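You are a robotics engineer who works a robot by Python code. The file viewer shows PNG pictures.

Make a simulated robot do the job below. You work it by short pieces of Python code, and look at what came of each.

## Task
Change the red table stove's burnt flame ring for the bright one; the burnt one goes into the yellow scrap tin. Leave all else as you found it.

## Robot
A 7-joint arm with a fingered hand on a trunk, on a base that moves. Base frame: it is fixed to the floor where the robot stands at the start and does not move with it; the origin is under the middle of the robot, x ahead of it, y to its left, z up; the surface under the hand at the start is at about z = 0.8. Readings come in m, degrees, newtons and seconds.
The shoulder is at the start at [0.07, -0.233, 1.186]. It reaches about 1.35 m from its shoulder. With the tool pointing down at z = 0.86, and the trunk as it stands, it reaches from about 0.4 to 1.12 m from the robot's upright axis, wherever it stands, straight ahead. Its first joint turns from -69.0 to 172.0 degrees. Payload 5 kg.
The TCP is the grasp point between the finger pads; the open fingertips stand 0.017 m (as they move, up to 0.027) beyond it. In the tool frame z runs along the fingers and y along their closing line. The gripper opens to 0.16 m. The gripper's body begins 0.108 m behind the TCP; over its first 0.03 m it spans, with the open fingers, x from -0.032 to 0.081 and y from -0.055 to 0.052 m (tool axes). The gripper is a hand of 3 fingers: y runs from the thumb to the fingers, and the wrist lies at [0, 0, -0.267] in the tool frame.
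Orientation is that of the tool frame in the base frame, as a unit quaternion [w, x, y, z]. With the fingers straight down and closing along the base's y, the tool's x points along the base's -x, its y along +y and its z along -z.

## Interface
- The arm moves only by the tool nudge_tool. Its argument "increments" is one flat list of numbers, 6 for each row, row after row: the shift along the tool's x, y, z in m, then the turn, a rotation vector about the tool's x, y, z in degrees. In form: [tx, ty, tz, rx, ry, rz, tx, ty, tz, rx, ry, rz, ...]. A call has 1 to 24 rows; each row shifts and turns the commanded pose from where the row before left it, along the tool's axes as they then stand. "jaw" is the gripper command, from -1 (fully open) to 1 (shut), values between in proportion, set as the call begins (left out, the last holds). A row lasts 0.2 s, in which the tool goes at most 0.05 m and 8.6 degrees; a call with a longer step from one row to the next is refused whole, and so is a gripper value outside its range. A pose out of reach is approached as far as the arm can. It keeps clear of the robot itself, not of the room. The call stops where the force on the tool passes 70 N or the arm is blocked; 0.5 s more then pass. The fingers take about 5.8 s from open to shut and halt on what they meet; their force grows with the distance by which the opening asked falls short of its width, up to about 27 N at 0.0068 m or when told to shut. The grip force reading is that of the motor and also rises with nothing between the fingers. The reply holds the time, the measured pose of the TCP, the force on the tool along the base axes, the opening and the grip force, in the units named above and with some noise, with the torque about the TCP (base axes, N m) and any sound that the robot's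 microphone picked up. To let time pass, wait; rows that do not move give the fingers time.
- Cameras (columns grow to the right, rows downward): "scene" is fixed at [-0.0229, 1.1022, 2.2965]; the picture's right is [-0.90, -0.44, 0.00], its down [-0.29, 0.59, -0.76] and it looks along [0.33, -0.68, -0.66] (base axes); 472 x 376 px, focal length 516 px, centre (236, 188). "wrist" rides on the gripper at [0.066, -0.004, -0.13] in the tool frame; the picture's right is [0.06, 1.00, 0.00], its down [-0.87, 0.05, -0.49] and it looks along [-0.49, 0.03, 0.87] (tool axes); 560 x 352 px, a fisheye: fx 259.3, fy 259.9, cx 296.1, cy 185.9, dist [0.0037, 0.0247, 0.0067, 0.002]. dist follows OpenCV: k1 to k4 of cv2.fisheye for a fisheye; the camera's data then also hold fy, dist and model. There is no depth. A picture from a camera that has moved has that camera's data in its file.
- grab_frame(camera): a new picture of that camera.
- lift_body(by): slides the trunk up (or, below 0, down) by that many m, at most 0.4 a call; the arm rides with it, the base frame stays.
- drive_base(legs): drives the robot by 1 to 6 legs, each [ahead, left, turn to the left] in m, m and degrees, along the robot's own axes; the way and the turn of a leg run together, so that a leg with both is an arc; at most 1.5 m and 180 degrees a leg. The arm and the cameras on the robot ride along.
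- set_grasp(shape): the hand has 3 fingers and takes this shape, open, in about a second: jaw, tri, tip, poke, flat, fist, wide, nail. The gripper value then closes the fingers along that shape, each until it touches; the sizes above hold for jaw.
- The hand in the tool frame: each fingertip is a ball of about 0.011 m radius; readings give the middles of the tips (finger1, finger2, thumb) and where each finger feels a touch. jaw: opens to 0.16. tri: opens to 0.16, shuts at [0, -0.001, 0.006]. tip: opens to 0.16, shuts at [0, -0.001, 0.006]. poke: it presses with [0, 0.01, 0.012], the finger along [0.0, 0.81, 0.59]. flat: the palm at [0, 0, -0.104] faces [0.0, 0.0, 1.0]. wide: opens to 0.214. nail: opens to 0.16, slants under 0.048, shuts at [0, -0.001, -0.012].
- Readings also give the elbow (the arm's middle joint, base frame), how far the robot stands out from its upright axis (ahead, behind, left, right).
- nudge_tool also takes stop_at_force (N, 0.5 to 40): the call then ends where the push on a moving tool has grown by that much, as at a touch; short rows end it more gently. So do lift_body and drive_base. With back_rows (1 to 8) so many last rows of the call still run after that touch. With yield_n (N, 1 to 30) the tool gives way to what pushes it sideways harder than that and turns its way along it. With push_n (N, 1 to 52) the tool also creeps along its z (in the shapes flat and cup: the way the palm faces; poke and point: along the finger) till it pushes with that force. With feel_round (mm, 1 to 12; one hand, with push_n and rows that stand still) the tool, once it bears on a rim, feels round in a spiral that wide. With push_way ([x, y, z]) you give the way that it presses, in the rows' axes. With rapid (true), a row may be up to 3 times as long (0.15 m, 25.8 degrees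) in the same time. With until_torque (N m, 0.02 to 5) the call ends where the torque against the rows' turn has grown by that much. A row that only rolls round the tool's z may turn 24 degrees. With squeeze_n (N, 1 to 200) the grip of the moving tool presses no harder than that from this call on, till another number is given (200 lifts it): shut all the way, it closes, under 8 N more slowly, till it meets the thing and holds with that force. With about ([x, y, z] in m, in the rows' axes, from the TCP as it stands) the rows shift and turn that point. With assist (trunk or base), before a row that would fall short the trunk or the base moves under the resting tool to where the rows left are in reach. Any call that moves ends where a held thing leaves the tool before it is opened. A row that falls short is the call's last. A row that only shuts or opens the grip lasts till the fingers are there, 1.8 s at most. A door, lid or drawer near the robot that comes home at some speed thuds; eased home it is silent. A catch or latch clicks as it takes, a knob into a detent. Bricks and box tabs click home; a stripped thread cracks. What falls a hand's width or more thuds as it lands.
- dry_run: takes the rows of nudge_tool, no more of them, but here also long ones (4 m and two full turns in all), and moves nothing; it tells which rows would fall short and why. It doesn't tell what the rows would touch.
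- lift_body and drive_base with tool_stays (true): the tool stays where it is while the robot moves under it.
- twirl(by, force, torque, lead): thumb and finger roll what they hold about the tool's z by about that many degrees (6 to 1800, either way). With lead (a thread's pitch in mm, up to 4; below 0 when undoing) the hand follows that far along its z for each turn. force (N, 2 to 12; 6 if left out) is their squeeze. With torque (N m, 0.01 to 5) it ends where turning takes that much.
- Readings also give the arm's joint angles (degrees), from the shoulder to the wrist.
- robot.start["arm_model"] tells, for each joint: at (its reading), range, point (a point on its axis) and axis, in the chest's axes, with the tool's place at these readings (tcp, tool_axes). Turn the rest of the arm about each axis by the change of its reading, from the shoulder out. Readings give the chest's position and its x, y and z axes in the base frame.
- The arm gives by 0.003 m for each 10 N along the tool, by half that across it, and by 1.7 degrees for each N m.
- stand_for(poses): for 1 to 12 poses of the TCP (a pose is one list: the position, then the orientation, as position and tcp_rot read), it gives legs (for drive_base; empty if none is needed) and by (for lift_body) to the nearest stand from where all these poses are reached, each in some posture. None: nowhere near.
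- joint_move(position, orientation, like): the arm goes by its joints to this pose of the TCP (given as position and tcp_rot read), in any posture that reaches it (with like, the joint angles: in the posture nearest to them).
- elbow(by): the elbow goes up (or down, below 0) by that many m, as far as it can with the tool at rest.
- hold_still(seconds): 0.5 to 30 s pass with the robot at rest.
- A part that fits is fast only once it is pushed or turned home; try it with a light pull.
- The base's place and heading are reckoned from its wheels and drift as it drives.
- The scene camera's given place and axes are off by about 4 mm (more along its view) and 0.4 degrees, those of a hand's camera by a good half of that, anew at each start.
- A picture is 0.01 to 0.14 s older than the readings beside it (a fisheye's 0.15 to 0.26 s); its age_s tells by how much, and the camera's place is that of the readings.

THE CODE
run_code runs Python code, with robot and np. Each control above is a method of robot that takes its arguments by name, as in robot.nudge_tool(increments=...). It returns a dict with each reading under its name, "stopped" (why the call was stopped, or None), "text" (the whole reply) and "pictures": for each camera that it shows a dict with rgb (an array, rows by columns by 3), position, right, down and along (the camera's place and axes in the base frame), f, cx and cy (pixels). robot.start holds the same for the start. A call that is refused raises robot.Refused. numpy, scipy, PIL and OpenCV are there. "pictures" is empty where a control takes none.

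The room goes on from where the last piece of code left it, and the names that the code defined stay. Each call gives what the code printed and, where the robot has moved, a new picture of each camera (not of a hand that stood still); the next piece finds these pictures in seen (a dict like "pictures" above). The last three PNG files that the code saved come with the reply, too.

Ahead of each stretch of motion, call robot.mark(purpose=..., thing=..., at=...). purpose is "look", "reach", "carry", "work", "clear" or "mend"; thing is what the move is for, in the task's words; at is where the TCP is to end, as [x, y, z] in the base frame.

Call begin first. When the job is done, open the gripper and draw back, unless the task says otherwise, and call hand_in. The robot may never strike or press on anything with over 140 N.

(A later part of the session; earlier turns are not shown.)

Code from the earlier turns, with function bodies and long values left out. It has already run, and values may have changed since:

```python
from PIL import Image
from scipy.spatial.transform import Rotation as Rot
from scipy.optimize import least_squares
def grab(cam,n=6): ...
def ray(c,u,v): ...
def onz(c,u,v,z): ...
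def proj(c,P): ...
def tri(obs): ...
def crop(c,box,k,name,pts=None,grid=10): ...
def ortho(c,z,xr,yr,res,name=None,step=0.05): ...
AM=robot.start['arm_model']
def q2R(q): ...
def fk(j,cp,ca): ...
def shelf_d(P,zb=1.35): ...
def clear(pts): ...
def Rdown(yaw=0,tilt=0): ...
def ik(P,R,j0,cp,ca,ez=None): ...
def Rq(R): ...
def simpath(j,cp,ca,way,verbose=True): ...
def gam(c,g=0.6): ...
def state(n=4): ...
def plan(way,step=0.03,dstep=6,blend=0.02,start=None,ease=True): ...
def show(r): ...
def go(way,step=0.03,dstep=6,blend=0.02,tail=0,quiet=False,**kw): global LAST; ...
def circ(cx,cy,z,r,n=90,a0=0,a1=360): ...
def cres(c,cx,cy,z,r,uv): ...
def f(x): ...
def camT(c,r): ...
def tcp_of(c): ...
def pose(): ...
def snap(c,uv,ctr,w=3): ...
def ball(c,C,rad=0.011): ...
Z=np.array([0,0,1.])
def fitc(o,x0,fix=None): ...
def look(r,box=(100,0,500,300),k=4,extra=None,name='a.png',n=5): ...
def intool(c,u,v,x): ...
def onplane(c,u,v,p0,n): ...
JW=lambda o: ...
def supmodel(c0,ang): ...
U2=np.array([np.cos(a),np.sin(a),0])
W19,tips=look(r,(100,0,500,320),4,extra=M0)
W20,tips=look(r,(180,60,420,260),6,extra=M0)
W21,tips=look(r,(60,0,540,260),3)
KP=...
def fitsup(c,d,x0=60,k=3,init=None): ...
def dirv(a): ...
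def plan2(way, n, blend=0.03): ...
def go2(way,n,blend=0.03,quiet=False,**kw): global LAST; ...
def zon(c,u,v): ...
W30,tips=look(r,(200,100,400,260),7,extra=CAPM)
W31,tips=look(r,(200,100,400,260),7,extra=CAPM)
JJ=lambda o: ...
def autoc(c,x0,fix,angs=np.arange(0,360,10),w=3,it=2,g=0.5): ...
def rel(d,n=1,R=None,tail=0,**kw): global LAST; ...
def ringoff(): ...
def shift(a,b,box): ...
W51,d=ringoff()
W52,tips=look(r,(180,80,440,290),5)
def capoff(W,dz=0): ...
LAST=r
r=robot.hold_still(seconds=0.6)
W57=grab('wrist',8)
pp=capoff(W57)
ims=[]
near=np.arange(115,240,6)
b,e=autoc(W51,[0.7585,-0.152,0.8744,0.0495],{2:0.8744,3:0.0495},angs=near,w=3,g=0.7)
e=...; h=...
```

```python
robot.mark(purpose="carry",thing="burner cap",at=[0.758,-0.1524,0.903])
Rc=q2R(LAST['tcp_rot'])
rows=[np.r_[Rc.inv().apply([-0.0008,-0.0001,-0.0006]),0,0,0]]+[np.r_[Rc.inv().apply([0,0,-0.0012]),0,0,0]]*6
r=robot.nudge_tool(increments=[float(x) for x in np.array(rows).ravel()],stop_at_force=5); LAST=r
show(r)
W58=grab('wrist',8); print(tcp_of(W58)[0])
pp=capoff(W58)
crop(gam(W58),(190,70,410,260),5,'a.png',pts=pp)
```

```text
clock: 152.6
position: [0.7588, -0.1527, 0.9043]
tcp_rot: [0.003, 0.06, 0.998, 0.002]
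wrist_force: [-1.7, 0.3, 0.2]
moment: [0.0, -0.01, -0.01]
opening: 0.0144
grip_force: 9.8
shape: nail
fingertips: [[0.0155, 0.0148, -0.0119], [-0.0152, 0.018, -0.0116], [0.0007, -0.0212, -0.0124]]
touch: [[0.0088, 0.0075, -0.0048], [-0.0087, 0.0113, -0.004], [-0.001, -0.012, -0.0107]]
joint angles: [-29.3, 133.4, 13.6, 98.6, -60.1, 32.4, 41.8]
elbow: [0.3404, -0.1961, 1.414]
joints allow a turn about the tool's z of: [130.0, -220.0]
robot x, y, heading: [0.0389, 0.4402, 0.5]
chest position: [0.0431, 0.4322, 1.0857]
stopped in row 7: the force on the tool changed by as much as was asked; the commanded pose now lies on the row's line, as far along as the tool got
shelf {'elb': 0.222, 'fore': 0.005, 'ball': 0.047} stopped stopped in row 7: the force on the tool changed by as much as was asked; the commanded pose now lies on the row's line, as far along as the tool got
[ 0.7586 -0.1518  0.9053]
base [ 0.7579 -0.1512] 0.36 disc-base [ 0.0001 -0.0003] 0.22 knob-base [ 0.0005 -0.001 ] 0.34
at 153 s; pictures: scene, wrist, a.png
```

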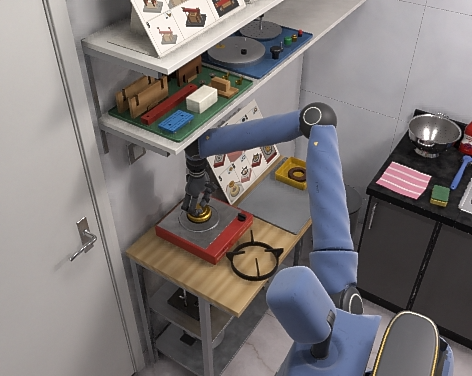

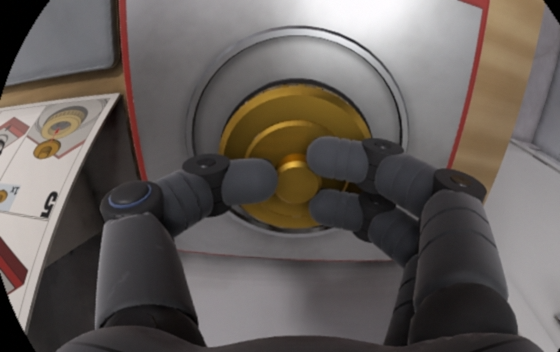

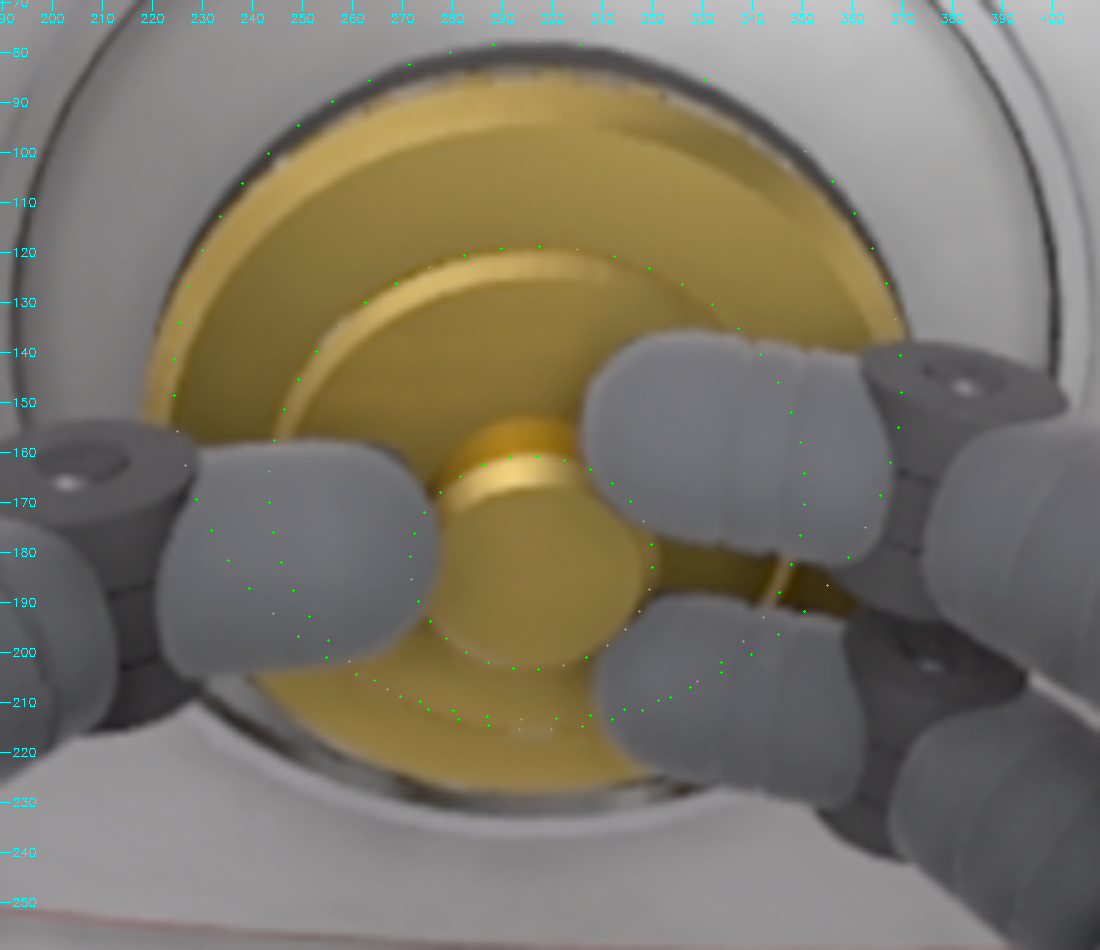

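```python
robot.mark(purpose="work",thing="burner cap",at=[0.7585,-0.1525,0.903])
r=robot.nudge_tool(increments=[0.0]*(6*5),push_n=10); LAST=r
show(r)
W59=grab('wrist',8); print(tcp_of(W59)[0])
pp=capoff(W59)
crop(gam(W59),(190,70,410,260),5,'a.png',pts=pp)
```

```text
clock: 153.8
position: [0.7578, -0.1524, 0.9045]
tcp_rot: [0.004, 0.06, 0.998, 0.001]
wrist_force: [-2.6, -0.1, 7.9]
mean force: [-2.03, 0.72, 6.46]
moment: [0.03, -0.05, 0.01]
opening: 0.0154
grip_force: 10.4
shape: nail
fingertips: [[0.0155, 0.0148, -0.0119], [-0.0152, 0.018, -0.0116], [0.0007, -0.0212, -0.0124]]
touch: [[0.0088, 0.0078, -0.0046], [-0.0093, 0.0117, -0.0037], [-0.0011, -0.0121, -0.0106]]
joint angles: [-29.5, 133.3, 13.7, 98.6, -60.0, 32.3, 41.8]
elbow: [0.3376, -0.1976, 1.4109]
joints allow a turn about the tool's z of: [130.0, -220.0]
robot x, y, heading: [0.0389, 0.4402, 0.5]
chest position: [0.0419, 0.433, 1.0863]
shelf {'elb': 0.222, 'fore': 0.006, 'ball': 0.047} stopped None
[ 0.7595 -0.152   0.9031]
base [ 0.7587 -0.1516] 0.25 disc-base [0.     0.0001] 0.31 knob-base [ 0.0008 -0.0009] 0.12
at 154 s; pictures: scene, wrist, a.png
```

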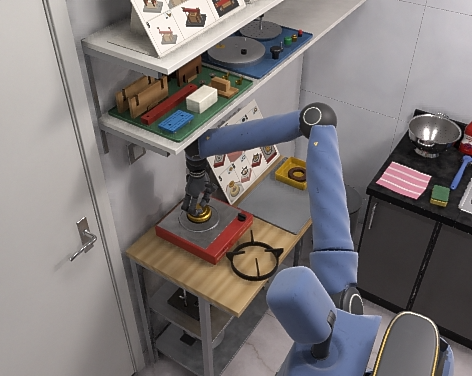

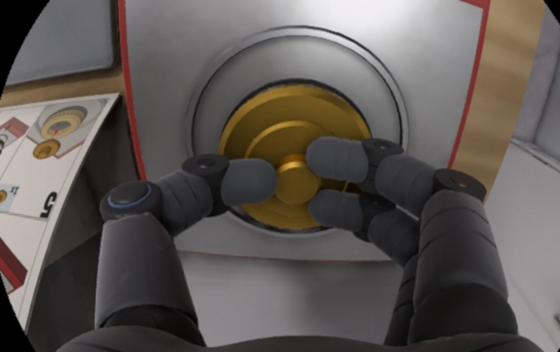

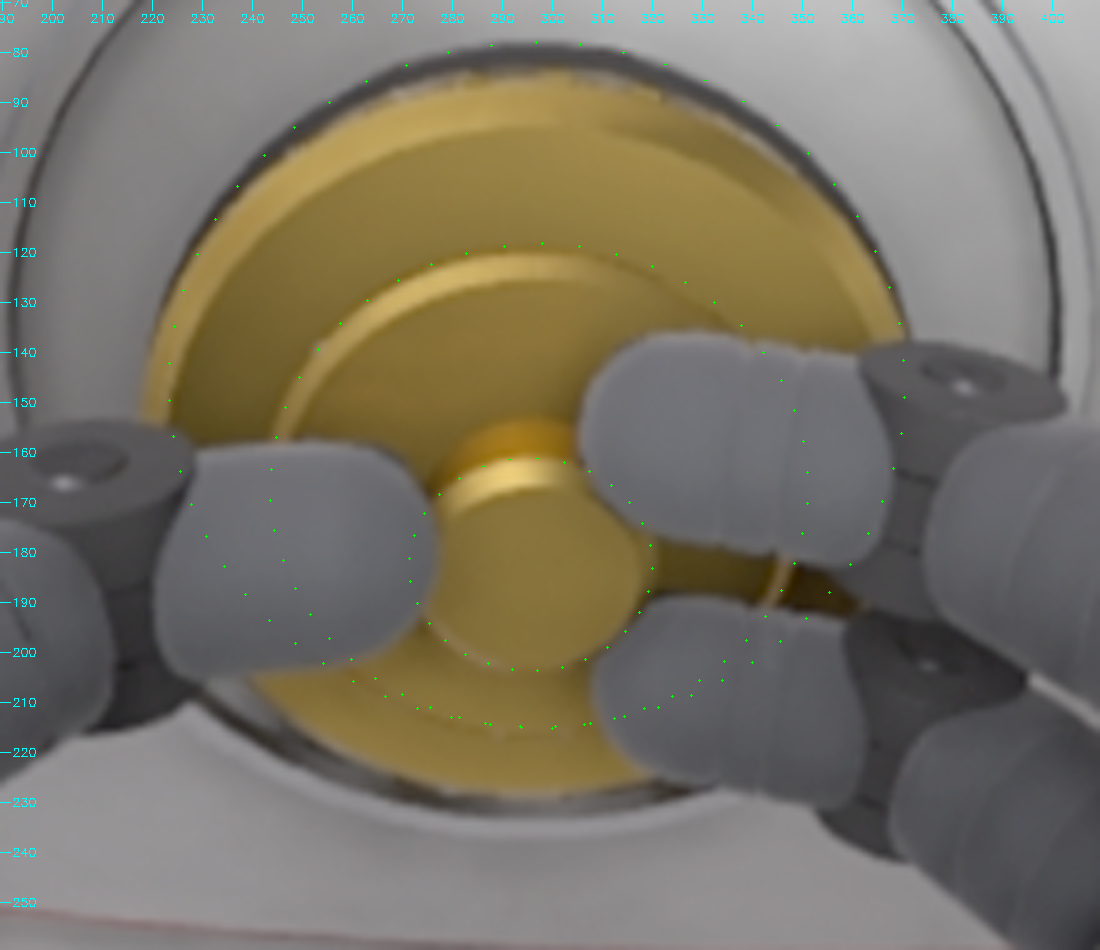

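```python
robot.mark(purpose="clear",thing="burner cap",at=[0.7585,-0.1525,0.925])
Rc=q2R(LAST['tcp_rot'])
up=lambda d:np.r_[Rc.inv().apply([0,0,d]),0,0,0]
rows=[up(0.0005)]*4+[up(0.003),up(0.007),up(0.007),up(0.004)]+[np.zeros(6)]
r=robot.nudge_tool(increments=[float(x) for x in np.array(rows).ravel()],jaw=JJ(0.036),squeeze_n=200); LAST=r
show(r)
W60=grab('wrist',8); print(tcp_of(W60)[0])
b,e1=autoc(W60,[0.7585,-0.152,0.8744,0.0495],{2:0.8744,3:0.0495},angs=near,w=3,g=0.7); print(b,e1)
c,e2=autoc(W60,[b[0],b[1],0.9005,0.031],{2:0.9005},angs=np.r_[np.arange(140,255,6),np.arange(-40,40,6)],w=2,g=0.7); print(c,e2,c[:2]-b[:2])
k,e3=autoc(W60,[b[0],b[1],0.913,0.0129],{2:0.913},w=1.5,g=0.7); print(k,e3,k[:2]-b[:2])
crop(gam(W60),(190,50,410,240),5,'a.png',pts=np.concatenate([circ(*b,60),circ(*c,50),circ(*k,30)]))
for n in range(20,45):
    print(n,tcp_of(globals()['W%d'%n])[0])
```

```text
clock: 157.4
position: [0.7586, -0.1522, 0.9234]
tcp_rot: [0.003, 0.06, 0.998, 0.001]
wrist_force: [0.5, 0.3, 0.6]
moment: [-0.01, -0.01, 0.01]
opening: 0.0351
grip_force: 0.0
shape: nail
fingertips: [[0.0157, 0.0283, -0.0114], [-0.0158, 0.0281, -0.0116], [0.0001, -0.0304, -0.0129]]
joint angles: [-28.1, 134.0, 13.5, 98.2, -61.1, 33.7, 41.2]
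elbow: [0.3335, -0.1906, 1.4211]
joints allow a turn about the tool's z of: [130.0, -220.0]
robot x, y, heading: [0.0389, 0.4402, 0.5]
chest position: [0.0428, 0.4319, 1.0868]
shelf {'elb': 0.227, 'fore': -0.008, 'ball': 0.029} stopped None
[ 0.7587 -0.1536  0.9232]
[ 0.7581 -0.1534  0.8744  0.0495] 0.33
[ 0.7587 -0.1548  0.9005  0.031 ] 0.21 [ 0.0006 -0.0014]
[ 0.7589 -0.1546  0.913   0.0131] 0.24 [ 0.0008 -0.0012]
20 [ 0.7996 -0.1174  0.9256]
21 [ 0.7982 -0.1178  0.9251]
22 [ 0.8    -0.1173  0.9367]
23 [ 0.7982 -0.12    0.9605]
24 [ 0.7982 -0.1199  0.9605]
25 [ 0.8047 -0.125   0.9858]
26 [ 0.5254 -0.0725  0.9321]
27 [ 0.5343 -0.0596  0.8628]
28 [ 0.5339 -0.0585  0.8608]
29 [ 0.7202 -0.1462  0.9391]
30 [ 0.7597 -0.1537  0.9241]
31 [ 0.759  -0.1541  0.9269]
32 [ 0.7584 -0.1518  0.9342]
33 [ 0.7596 -0.1537  0.9036]
34 [ 0.7598 -0.1519  0.9038]
35 [ 0.7588 -0.1544  0.9101]
36 [ 0.7569 -0.1518  0.9375]
37 [ 0.6801 -0.0617  0.8997]
38 [ 0.6798 -0.0624  0.8813]
39 [ 0.6808 -0.0622  0.9039]
40 [ 0.7575 -0.152   0.9268]
41 [ 0.7593 -0.1529  0.8967]
42 [ 0.7598 -0.1535  0.9173]
43 [ 0.5268 -0.6321  0.8859]
44 [ 0.5199 -0.6314  0.8284]
at 157 s; pictures: scene, wrist, a.png
```

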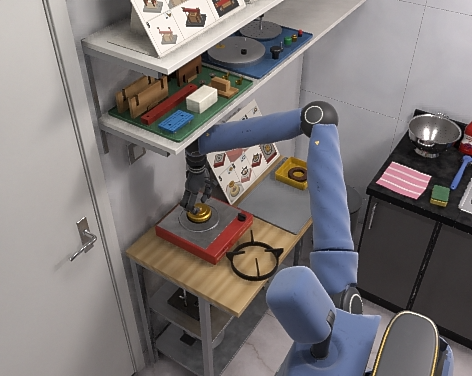

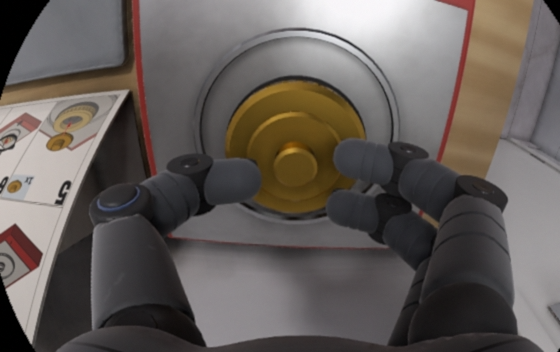

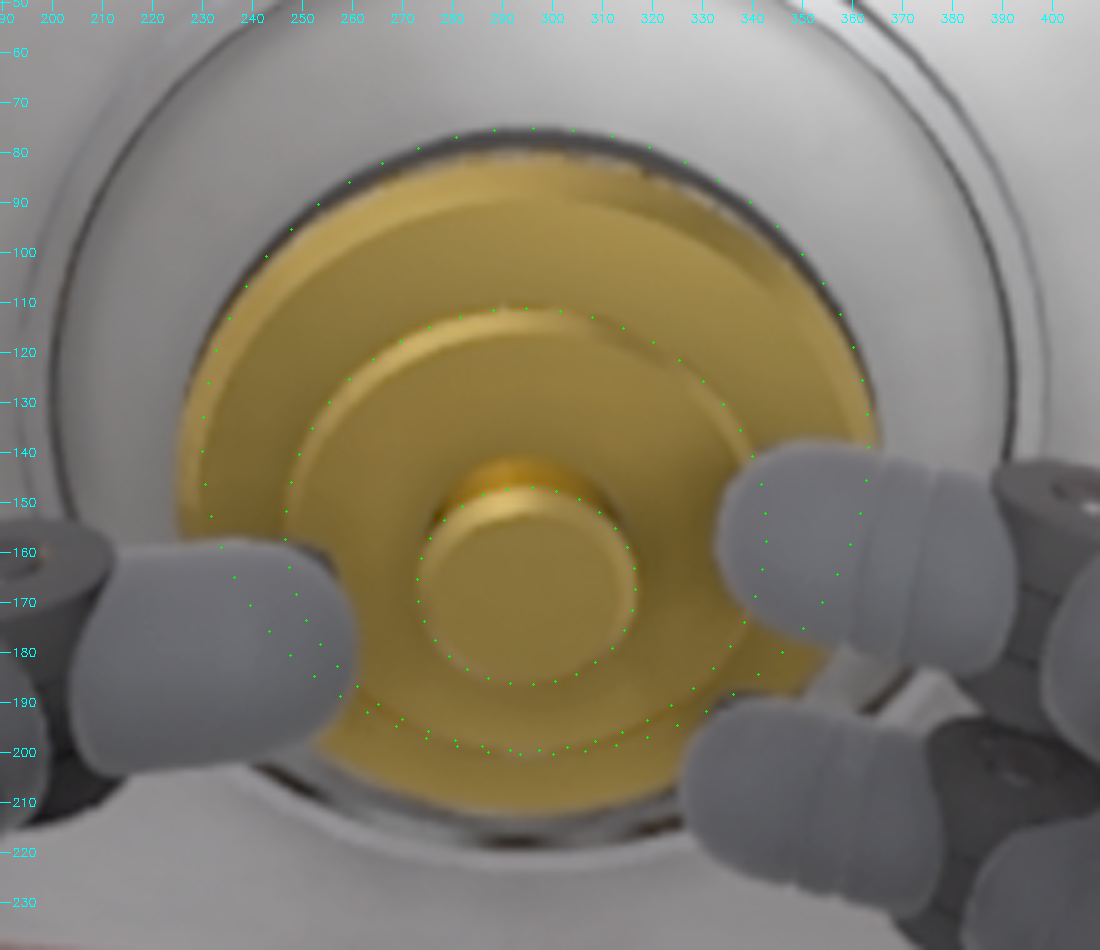

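```python
for W in (W30,W31,W60):
    b,e1=autoc(W,[0.7585,-0.152,0.8744,0.0495],{2:0.8744,3:0.0495},angs=near,w=3,g=0.7)
    c,e2=autoc(W,[b[0],b[1],0.9005,0.031],{2:0.9005},angs=np.r_[np.arange(140,255,6),np.arange(-40,40,6)],w=2,g=0.7)
    k,e3=autoc(W,[b[0],b[1],0.913,0.0129],{2:0.913},w=1.5,g=0.7); print(b,c[3],c[:2]-b[:2],k[3],k[:2]-b[:2],e1,e2,e3)
crop(gam(W30),(190,50,410,240),5,'a.png')
ims=[gam(globals()['W%d'%n])['rgb'] for n in (21,22,24,25,26,27,28,29)]
Image.fromarray(np.vstack([np.hstack(ims[i:i+2]) for i in (0,2,4,6)])).save('b.png')
S=grab('scene',8); crop(S,(150,170,310,300),7,'c.png',pts=supmodel([0.4887,-0.085,0.80],32))
```

```text
[ 0.759  -0.1524  0.8744  0.0495] 0.03094141424672151 [-0.0001 -0.0001] 0.012584539109136858 [-0.0007  0.0005] 0.21 0.14 0.43
[ 0.7584 -0.152   0.8744  0.0495] 0.031224928933692005 [ 0.0005 -0.0003] 0.012572799749476175 [-0.0002  0.0006] 0.24 0.13 0.74
[ 0.7581 -0.1534  0.8744  0.0495] 0.031024090789686317 [ 0.0006 -0.0014] 0.013093867165034623 [ 0.0008 -0.0012] 0.33 0.21 0.24
at 157 s; pictures: a.png, b.png, c.png
```

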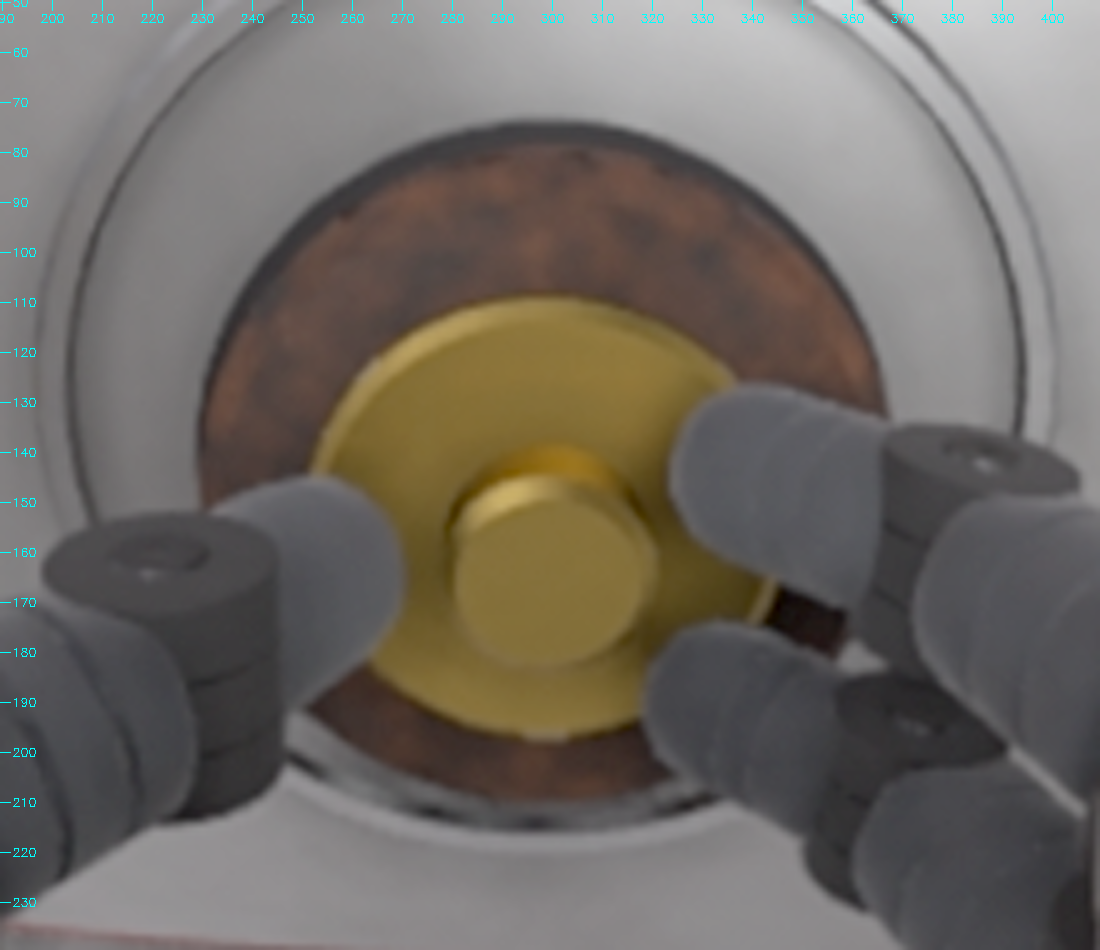

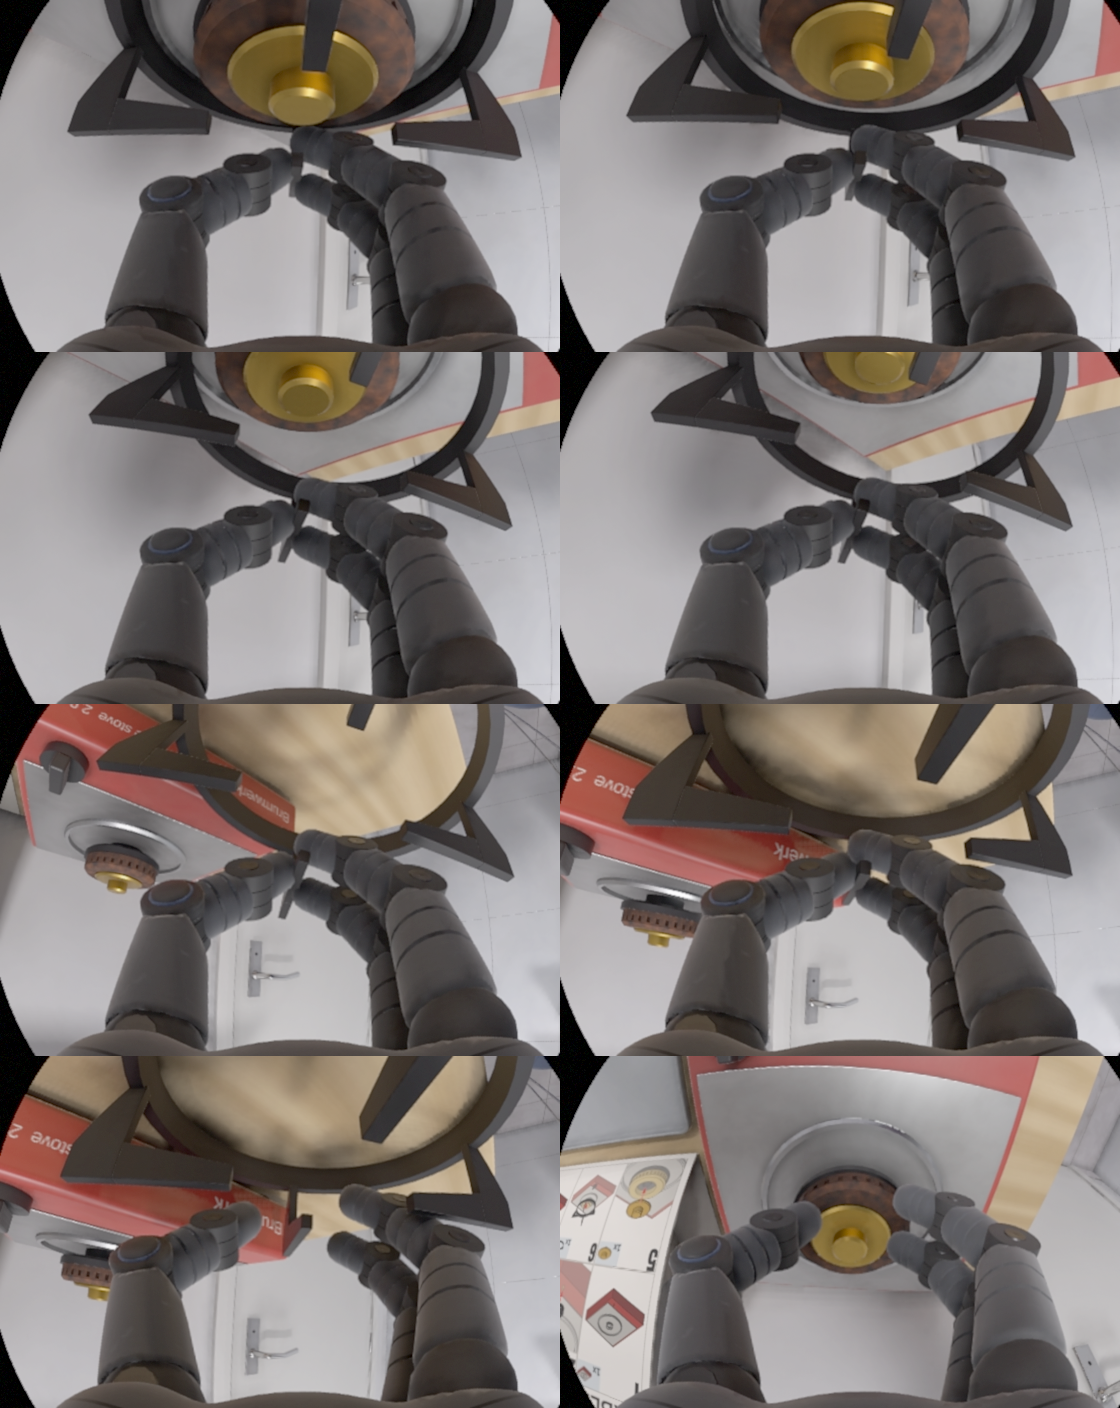

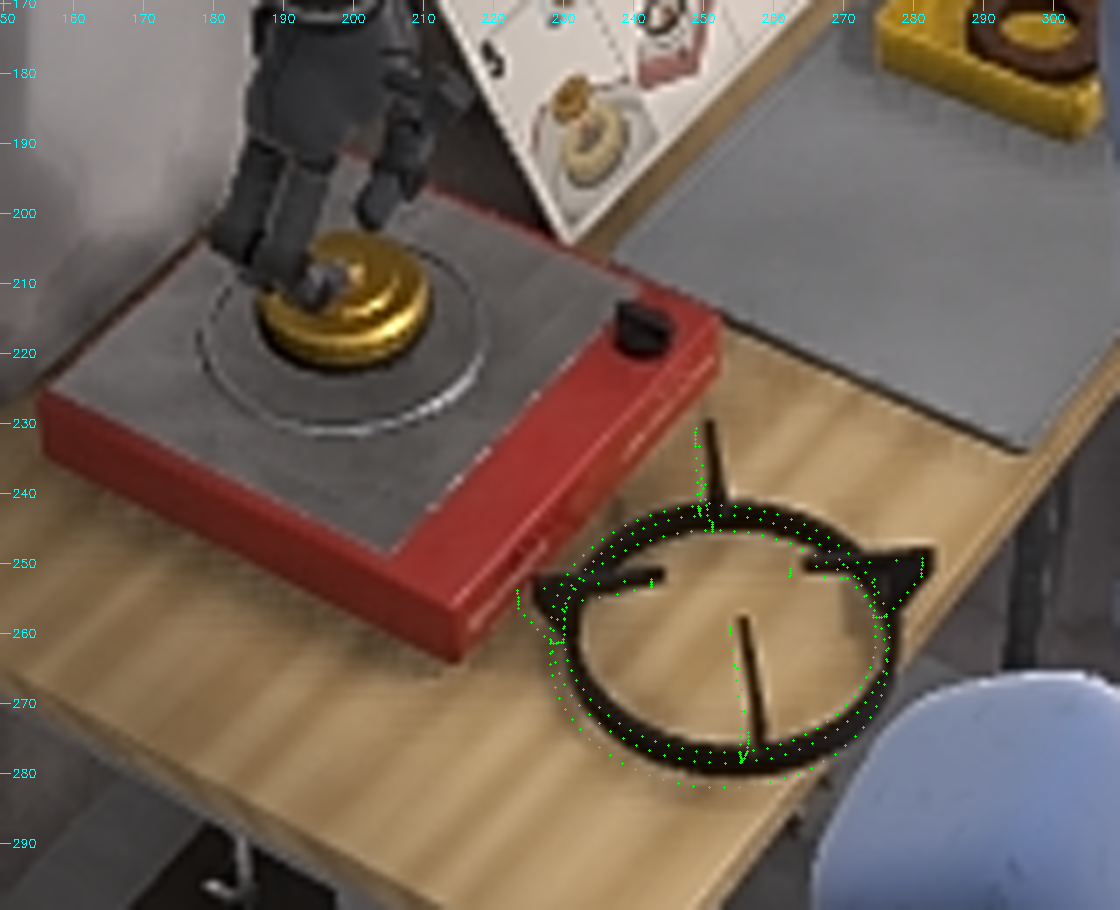

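```python
CP=np.array([0.4887,-0.085,0.80]); YP=32
PG=CP+0.0525*dirv(YP)+Z*0.0655; RG3=Rdown(YP,45)
way=[([0.745,-0.150,0.935],Rdown(-6,5)),([0.66,-0.118,0.965],Rdown(10,22)),(PG+Z*0.075,RG3),(PG,RG3)]
rows=plan(way,0.03,6,0.02); print(len(rows))
print(robot.dry_run(increments=[float(x) for x in rows.ravel()])['text'])
simpath(LAST['joint angles'],LAST['chest position'],LAST['chest axes'],[('a',[0.745,-0.150,0.935],-6,5),('b',[0.66,-0.118,0.965],10,22),('c',PG+Z*0.075,YP,45),('d',PG,YP,45),('e',PG+Z*0.13,YP,45),('f',[0.80,-0.13,1.0],46,45),('g',[0.80,-0.12,0.922],46,45)])
print(AM['range'])
crop(gam(W19),(60,0,540,260),3,'a.png',grid=0);crop(gam(W20),(60,0,540,260),3,'b.png',grid=0);crop(gam(W21),(60,0,540,260),3,'c.png',grid=0)
print(tcp_of(W19)[0])
```

```text
17
every row is in reach
fingertips at the last pose, as now bent (base frame): [[0.502, -0.042, 0.864], [0.52, -0.031, 0.886], [0.541, -0.086, 0.875]]
   a [-23. 131.  12. 102. -60.  29.  42.] 0.0 [ 0.3  -0.21  1.41] [ 0.69 -0.11  1.28] 0.0
   b [  6. 117.  -1. 122. -58.  16.  31.] 0.0 [ 0.13 -0.29  1.35] [ 0.51 -0.12  1.29] 0.021
   c [ 47. 126. -53. 139. -25.  16.   5.] 0.0 [-0.09 -0.27  1.31] [ 0.3  -0.17  1.19] 0.163
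   d [ 45. 122. -62. 139. -20.   9.  -1.] 0.0 [-0.07 -0.29  1.29] [ 0.31 -0.18  1.12] 0.341
   e [ 47. 129. -47. 138. -26.  22.  10.] 0.0 [-0.11 -0.25  1.33] [ 0.3  -0.16  1.24] 0.295
   f [ -5. 115.  -2. 102. -27.  37.  -4.] 0.0 [ 0.18 -0.3   1.32] [ 0.59 -0.26  1.24] 0.059
   g [-10. 112.  -2. 104. -24.  32.  -6.] 0.0 [ 0.19 -0.32  1.28] [ 0.6  -0.26  1.17] 0.129
[[-66.0, 170.0], [-23.0, 147.0], [-147.0, 147.0], [2.0, 144.0], [-84.0, 84.0], [-115.0, 115.0], [-172.0, 172.0]]
[ 0.7963 -0.1176  0.9592]
at 157 s; pictures: scene, wrist, a.png, b.png, c.png
```

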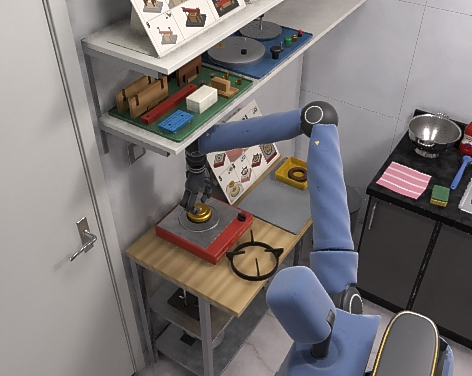

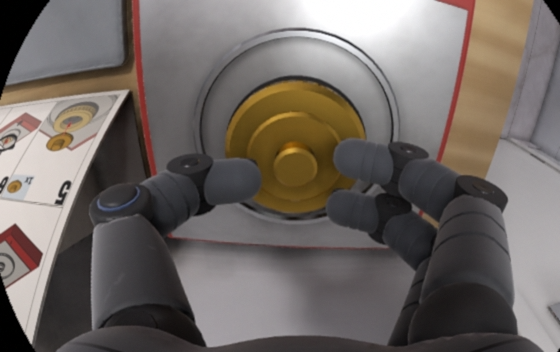

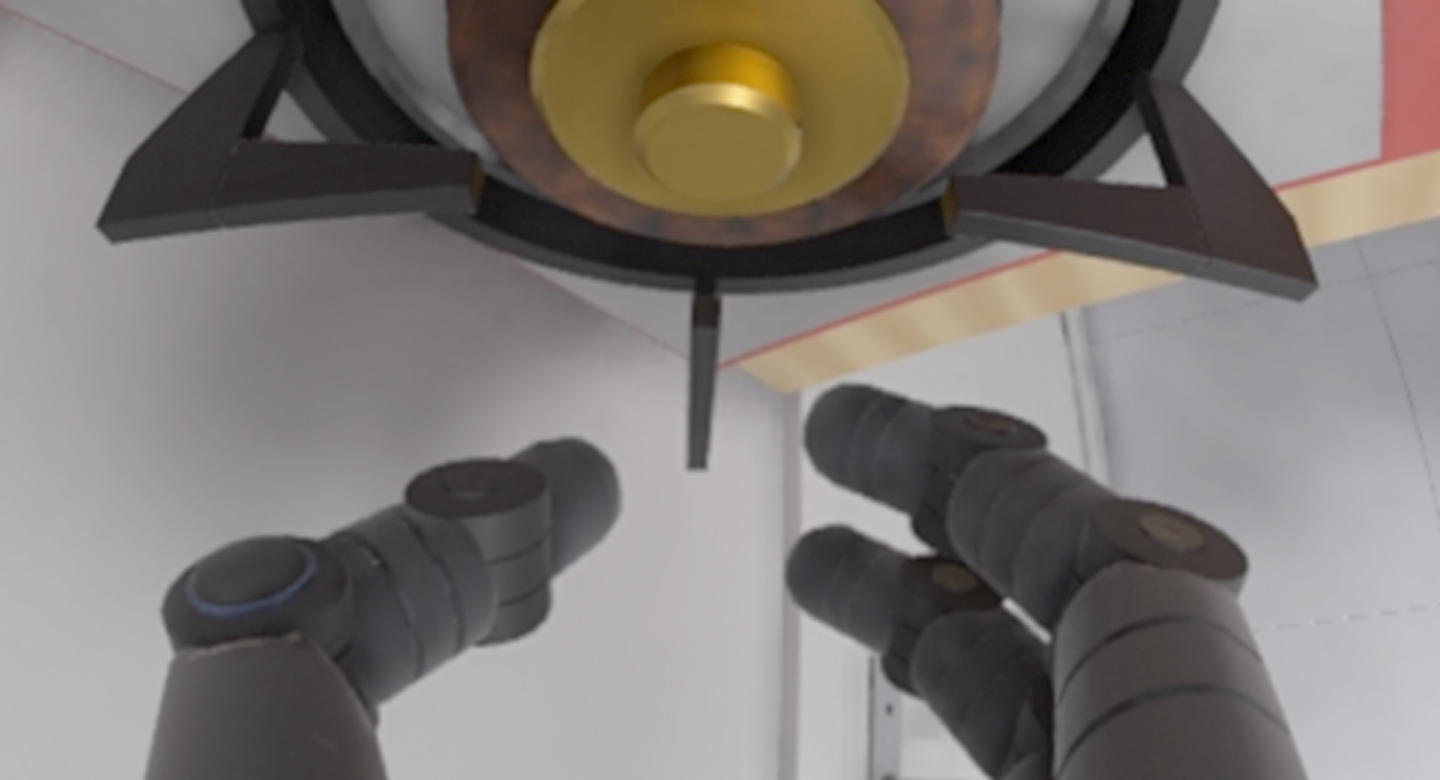

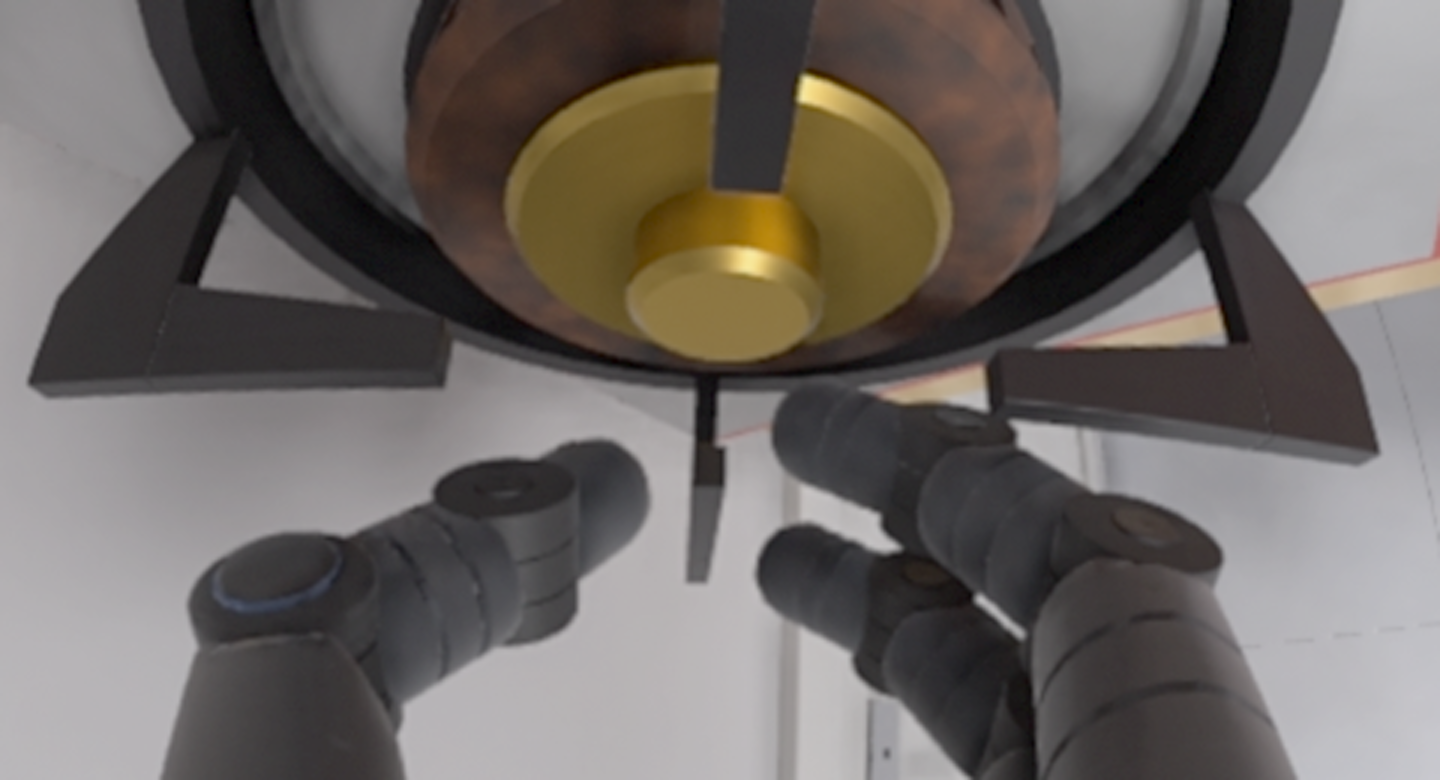

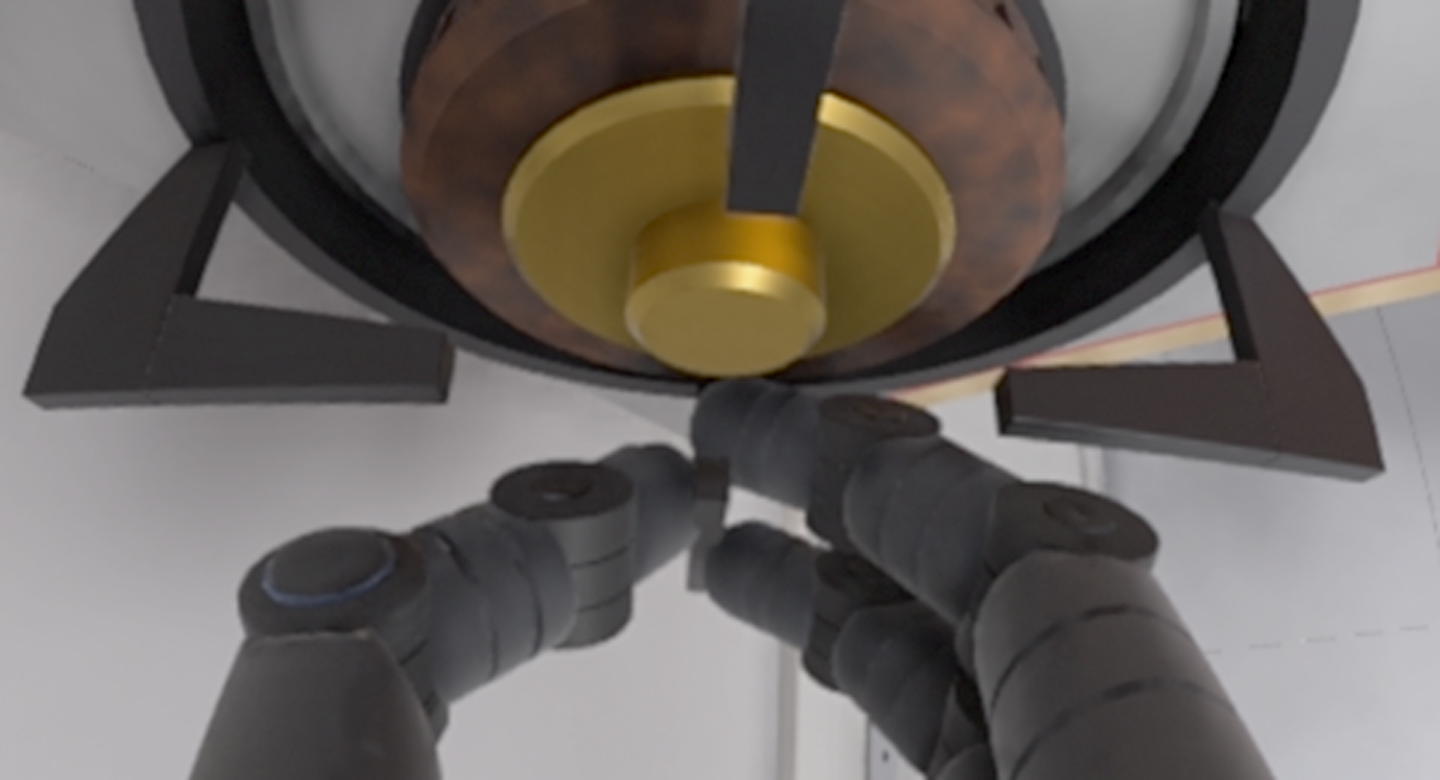

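```python
names=['Lin_tn','Lin_tf','Lin_bn','Lout_tn','Lout_tf','Lpost','Rin_tn','Rin_tf','Rin_bn','Rout_tn','Rout_tf','Rpost','Nl','Nr','Fl']
def kd(*L): return {n:p for n,p in zip(names,L) if p}
def relfit(W,d):
    c,Rs=fitsup(W,d); P,Rt=tcp_of(W); print('  TCP in support',Rs.inv().apply(P-c),'hand rel',(Rs.inv()*Rt*Rdown(0,45).inv()).as_rotvec(degrees=True).round(1)); return c,Rs
relfit(W19,kd((472,197),(474,212),(477,153),(96,226),(110,241),(241,137),(958,221),(950,237),(953,176),(1319,287),(1303,300),(1185,187),0,0,(688,468)))
relfit(W20,kd((440,372),(446,385),(445,315),(28,383),(46,397),(181,284),(1001,402),(990,416),(998,351),(1379,453),(1362,464),(1249,343),(712,189),(781,192),(687,581)))
relfit(W21,kd((440,388),(448,402),(446,333),(24,394),(42,409),(175,293),(1010,420),(998,434),(1008,369),(1385,469),(1368,480),(1257,361),(726,209),(797,213)))
robot.mark(purpose="reach",thing="pan support",at=[float(x) for x in PG])
r=go([([0.745,-0.150,0.935],Rdown(-6,5)),([0.69,-0.13,0.958],Rdown(4,16))],0.03,6,0.02,quiet=True)
r=robot.set_grasp(shape='jaw'); LAST=r; show(r)
```

```text
sup [ 0.7595 -0.1531  0.8603] yaw pitch roll [40.3  0.6 -0.4] rms 1.78
lowest [ 0.7866 -0.0662  0.8592] highest 0.8614414162779376
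  TCP in support [0.05   0.0026 0.0995] hand rel [ 0.4 -0.6 -0.5]
sup [ 0.7604 -0.1524  0.8584] yaw pitch roll [40.6  0.3 -0.2] rms 1.63
lowest [ 0.7932 -0.0675  0.8578] highest 0.8590680755383544
  TCP in support [0.0522 0.0009 0.0675] hand rel [ 0.3 -0.8 -0.1]
sup [ 0.758  -0.1526  0.8605] yaw pitch roll [40.2  0.4 -0.3] rms 1.54
lowest [ 0.7852 -0.0657  0.8597] highest 0.8612584686137387
  TCP in support [0.0527 0.0004 0.065 ] hand rel [ 0.3 -1.   0.3]
clock: 160.0
position: [0.6904, -0.1289, 0.9573]
tcp_rot: [0.137, -0.033, 0.99, 0.005]
wrist_force: [-0.3, 0.4, -0.4]
moment: [0.02, -0.01, 0.02]
opening: 0.1592
grip_force: 0.1
shape: jaw
fingertips: [[0.015, 0.0897, 0.0075], [-0.0147, 0.09, 0.0068], [0.0006, -0.0896, 0.0063]]
joint angles: [-6.7, 122.5, 7.4, 116.4, -59.7, 19.2, 36.9]
elbow: [0.1869, -0.2678, 1.3854]
robot x, y, heading: [0.0388, 0.4402, 0.5]
chest position: [0.0422, 0.4329, 1.0866]
shelf {'elb': 0.364, 'fore': 0.031, 'ball': 0.031} stopped None
at 160 s; pictures: scene, wrist
```

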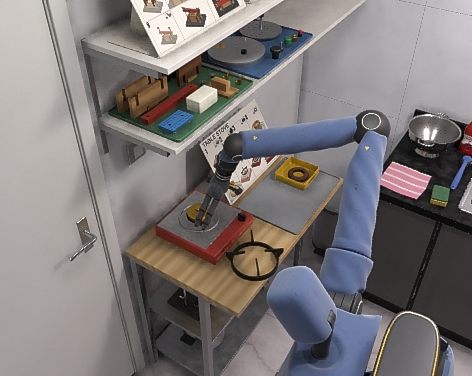

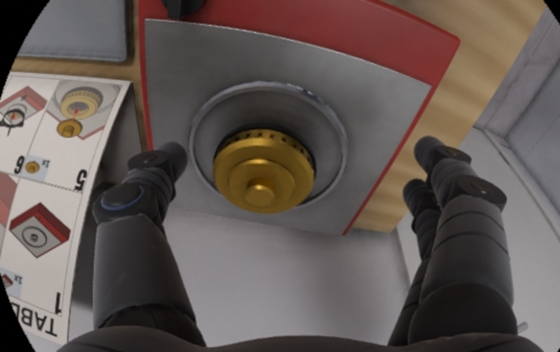

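```python
W61=grab('wrist',8)
r=go2([(PG+Z*0.085+np.array([0.01,-0.005,0]),RG3),(PG+Z*0.036,RG3)],23,blend=0.03,jaw=JJ(0.034))
import time
W62=grab('wrist',8); print(tcp_of(W62)[0])
crop(gam(W62),(60,0,540,260),3,'a.png',grid=0)
```

```text
clock: 164.8
position: [0.5312, -0.0581, 0.9012]
tcp_rot: [0.37, -0.256, 0.887, 0.105]
wrist_force: [-0.6, 0.2, 0.2]
moment: [-0.02, -0.02, -0.03]
opening: 0.0342
grip_force: 0.1
shape: jaw
fingertips: [[0.0149, 0.0272, 0.0062], [-0.015, 0.0283, 0.0066], [-0.0003, -0.0286, 0.0053]]
joint angles: [53.3, 121.9, -59.8, 140.0, -28.3, 11.9, 1.9]
elbow: [-0.0904, -0.29, 1.2636]
joints allow a turn about the tool's z of: [170.0, -170.0]
robot x, y, heading: [0.0389, 0.4402, 0.5]
chest position: [0.0389, 0.4313, 1.0866]
shelf {'elb': 0.645, 'fore': 0.327, 'ball': 0.327} stopped None
[ 0.5318 -0.0585  0.9015]
at 165 s; pictures: scene, wrist, a.png
```

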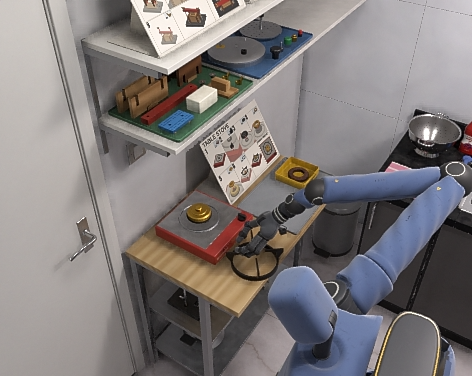

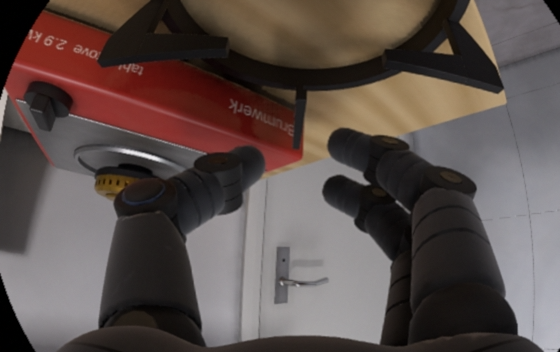

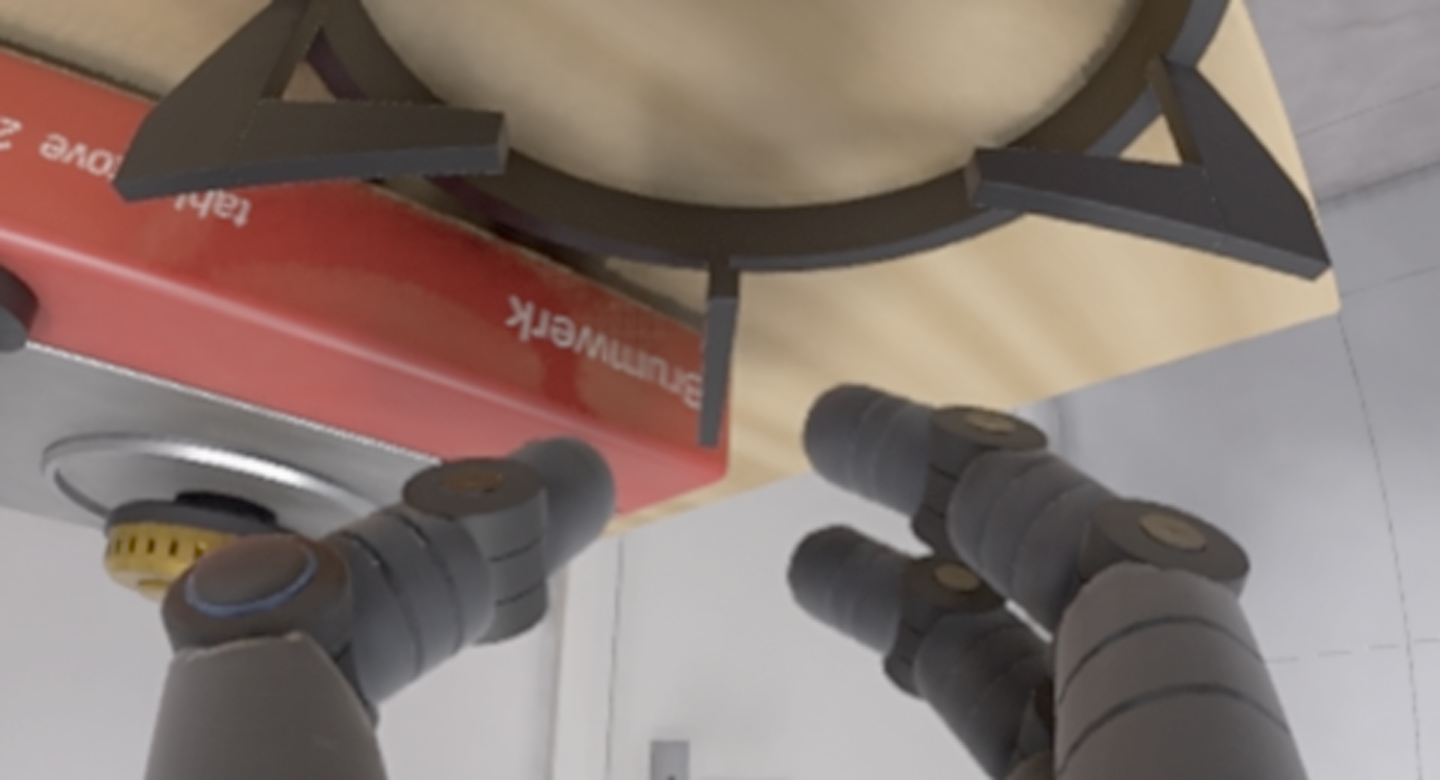

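```python
d62=kd((498,151),(504,171),(503,112),(112,183),(128,200),(260,97),(980,187),(971,205),(976,149),(1332,264),(1316,279),(1203,166),0,0,(699,445))
c62,R62=relfit(W62,d62)
def fitflat(W,d,z=None,x0=60,k=3):
    X=np.array([KP[n] for n in d]); uv=np.array([(x0+a/k-.5,b/k-.5) for a,b in d.values()]); P,Rt=tcp_of(W)
    g=lambda x:np.r_[(proj(W,Rot.from_euler('z',x[3],degrees=True).apply(X)+x[:3])-uv).ravel(),0 if z is None else (x[2]-z)*1e4]
    q=least_squares(g,[*(P-0.0525*U2-Z*0.08),35],x_scale=[.001]*3+[1]); Rs=Rot.from_euler('z',q.x[3],degrees=True)
    print('flat',q.x,np.std(q.fun).round(2),'TCP in support',Rs.inv().apply(P-q.x[:3])); return q.x
fitflat(W62,d62)
fitflat(W19,kd((472,197),(474,212),(477,153),(96,226),(110,241),(241,137),(958,221),(950,237),(953,176),(1319,287),(1303,300),(1185,187),0,0,(688,468)))
fitflat(W21,kd((440,388),(448,402),(446,333),(24,394),(42,409),(175,293),(1010,420),(998,434),(1008,369),(1385,469),(1368,480),(1257,361),(726,209),(797,213)))
P,Rt=tcp_of(W62); print((Rt*RG3.inv()).as_rotvec(degrees=True))
```

```text
sup [ 0.4867 -0.0869  0.7967] yaw pitch roll [32.1  0.4 -0.2] rms 1.4
lowest [ 0.5316 -0.0078  0.7961] highest 0.7974129368964881
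  TCP in support [ 0.0526 -0.0003  0.1051] hand rel [-0.  -0.7  0. ]
flat [ 0.487  -0.0867  0.7967 32.2671] 1.39 TCP in support [ 0.0529 -0.0002  0.1048]
flat [ 0.7599 -0.1525  0.8603 40.5825] 1.8 TCP in support [0.0504 0.0029 0.099 ]
flat [ 0.7583 -0.1521  0.8605 40.3229] 1.58 TCP in support [0.0526 0.0003 0.0646]
[-0.0025 -0.4221  0.181 ]
at 165 s; pictures: none, as the robot has not moved
```

```python
P,Rt=tcp_of(W62)
d=np.array([0,0,-0.039])+0.0005*dirv(32)+0.0005*dirv(122)
robot.mark(purpose="reach",thing="pan support",at=[float(x) for x in P+d])
w=np.array([1,2,2,1.5,0.7]); w=w/w.sum()
rows=[np.r_[Rt.inv().apply(d*x),0,0,0] for x in w]+[np.zeros(6)]
r=robot.nudge_tool(increments=[float(x) for x in np.array(rows).ravel()],jaw=JJ(0.022)); LAST=r; show(r)
W63=grab('wrist',8); print(tcp_of(W63)[0])
crop(gam(W63),(60,0,540,260),3,'a.png',grid=0)
```

```text
clock: 166.2
position: [0.5318, -0.0567, 0.8616]
tcp_rot: [0.37, -0.256, 0.887, 0.105]
wrist_force: [-0.1, -0.2, 0.6]
moment: [-0.01, 0.02, 0.04]
opening: 0.021
grip_force: 0.1
shape: jaw
fingertips: [[0.0142, 0.021, 0.0057], [-0.0149, 0.0215, 0.0064], [0.0001, -0.0217, 0.0049]]
joint angles: [52.5, 120.3, -64.9, 139.9, -25.5, 8.4, -1.6]
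elbow: [-0.0754, -0.299, 1.2562]
joints allow a turn about the tool's z of: [170.0, -170.0]
robot x, y, heading: [0.0389, 0.4402, 0.5]
chest position: [0.039, 0.4312, 1.0867]
shelf {'elb': 0.632, 'fore': 0.345, 'ball': 0.345} stopped None
[ 0.5315 -0.0581  0.8639]
at 166 s; pictures: scene, wrist, a.png
```

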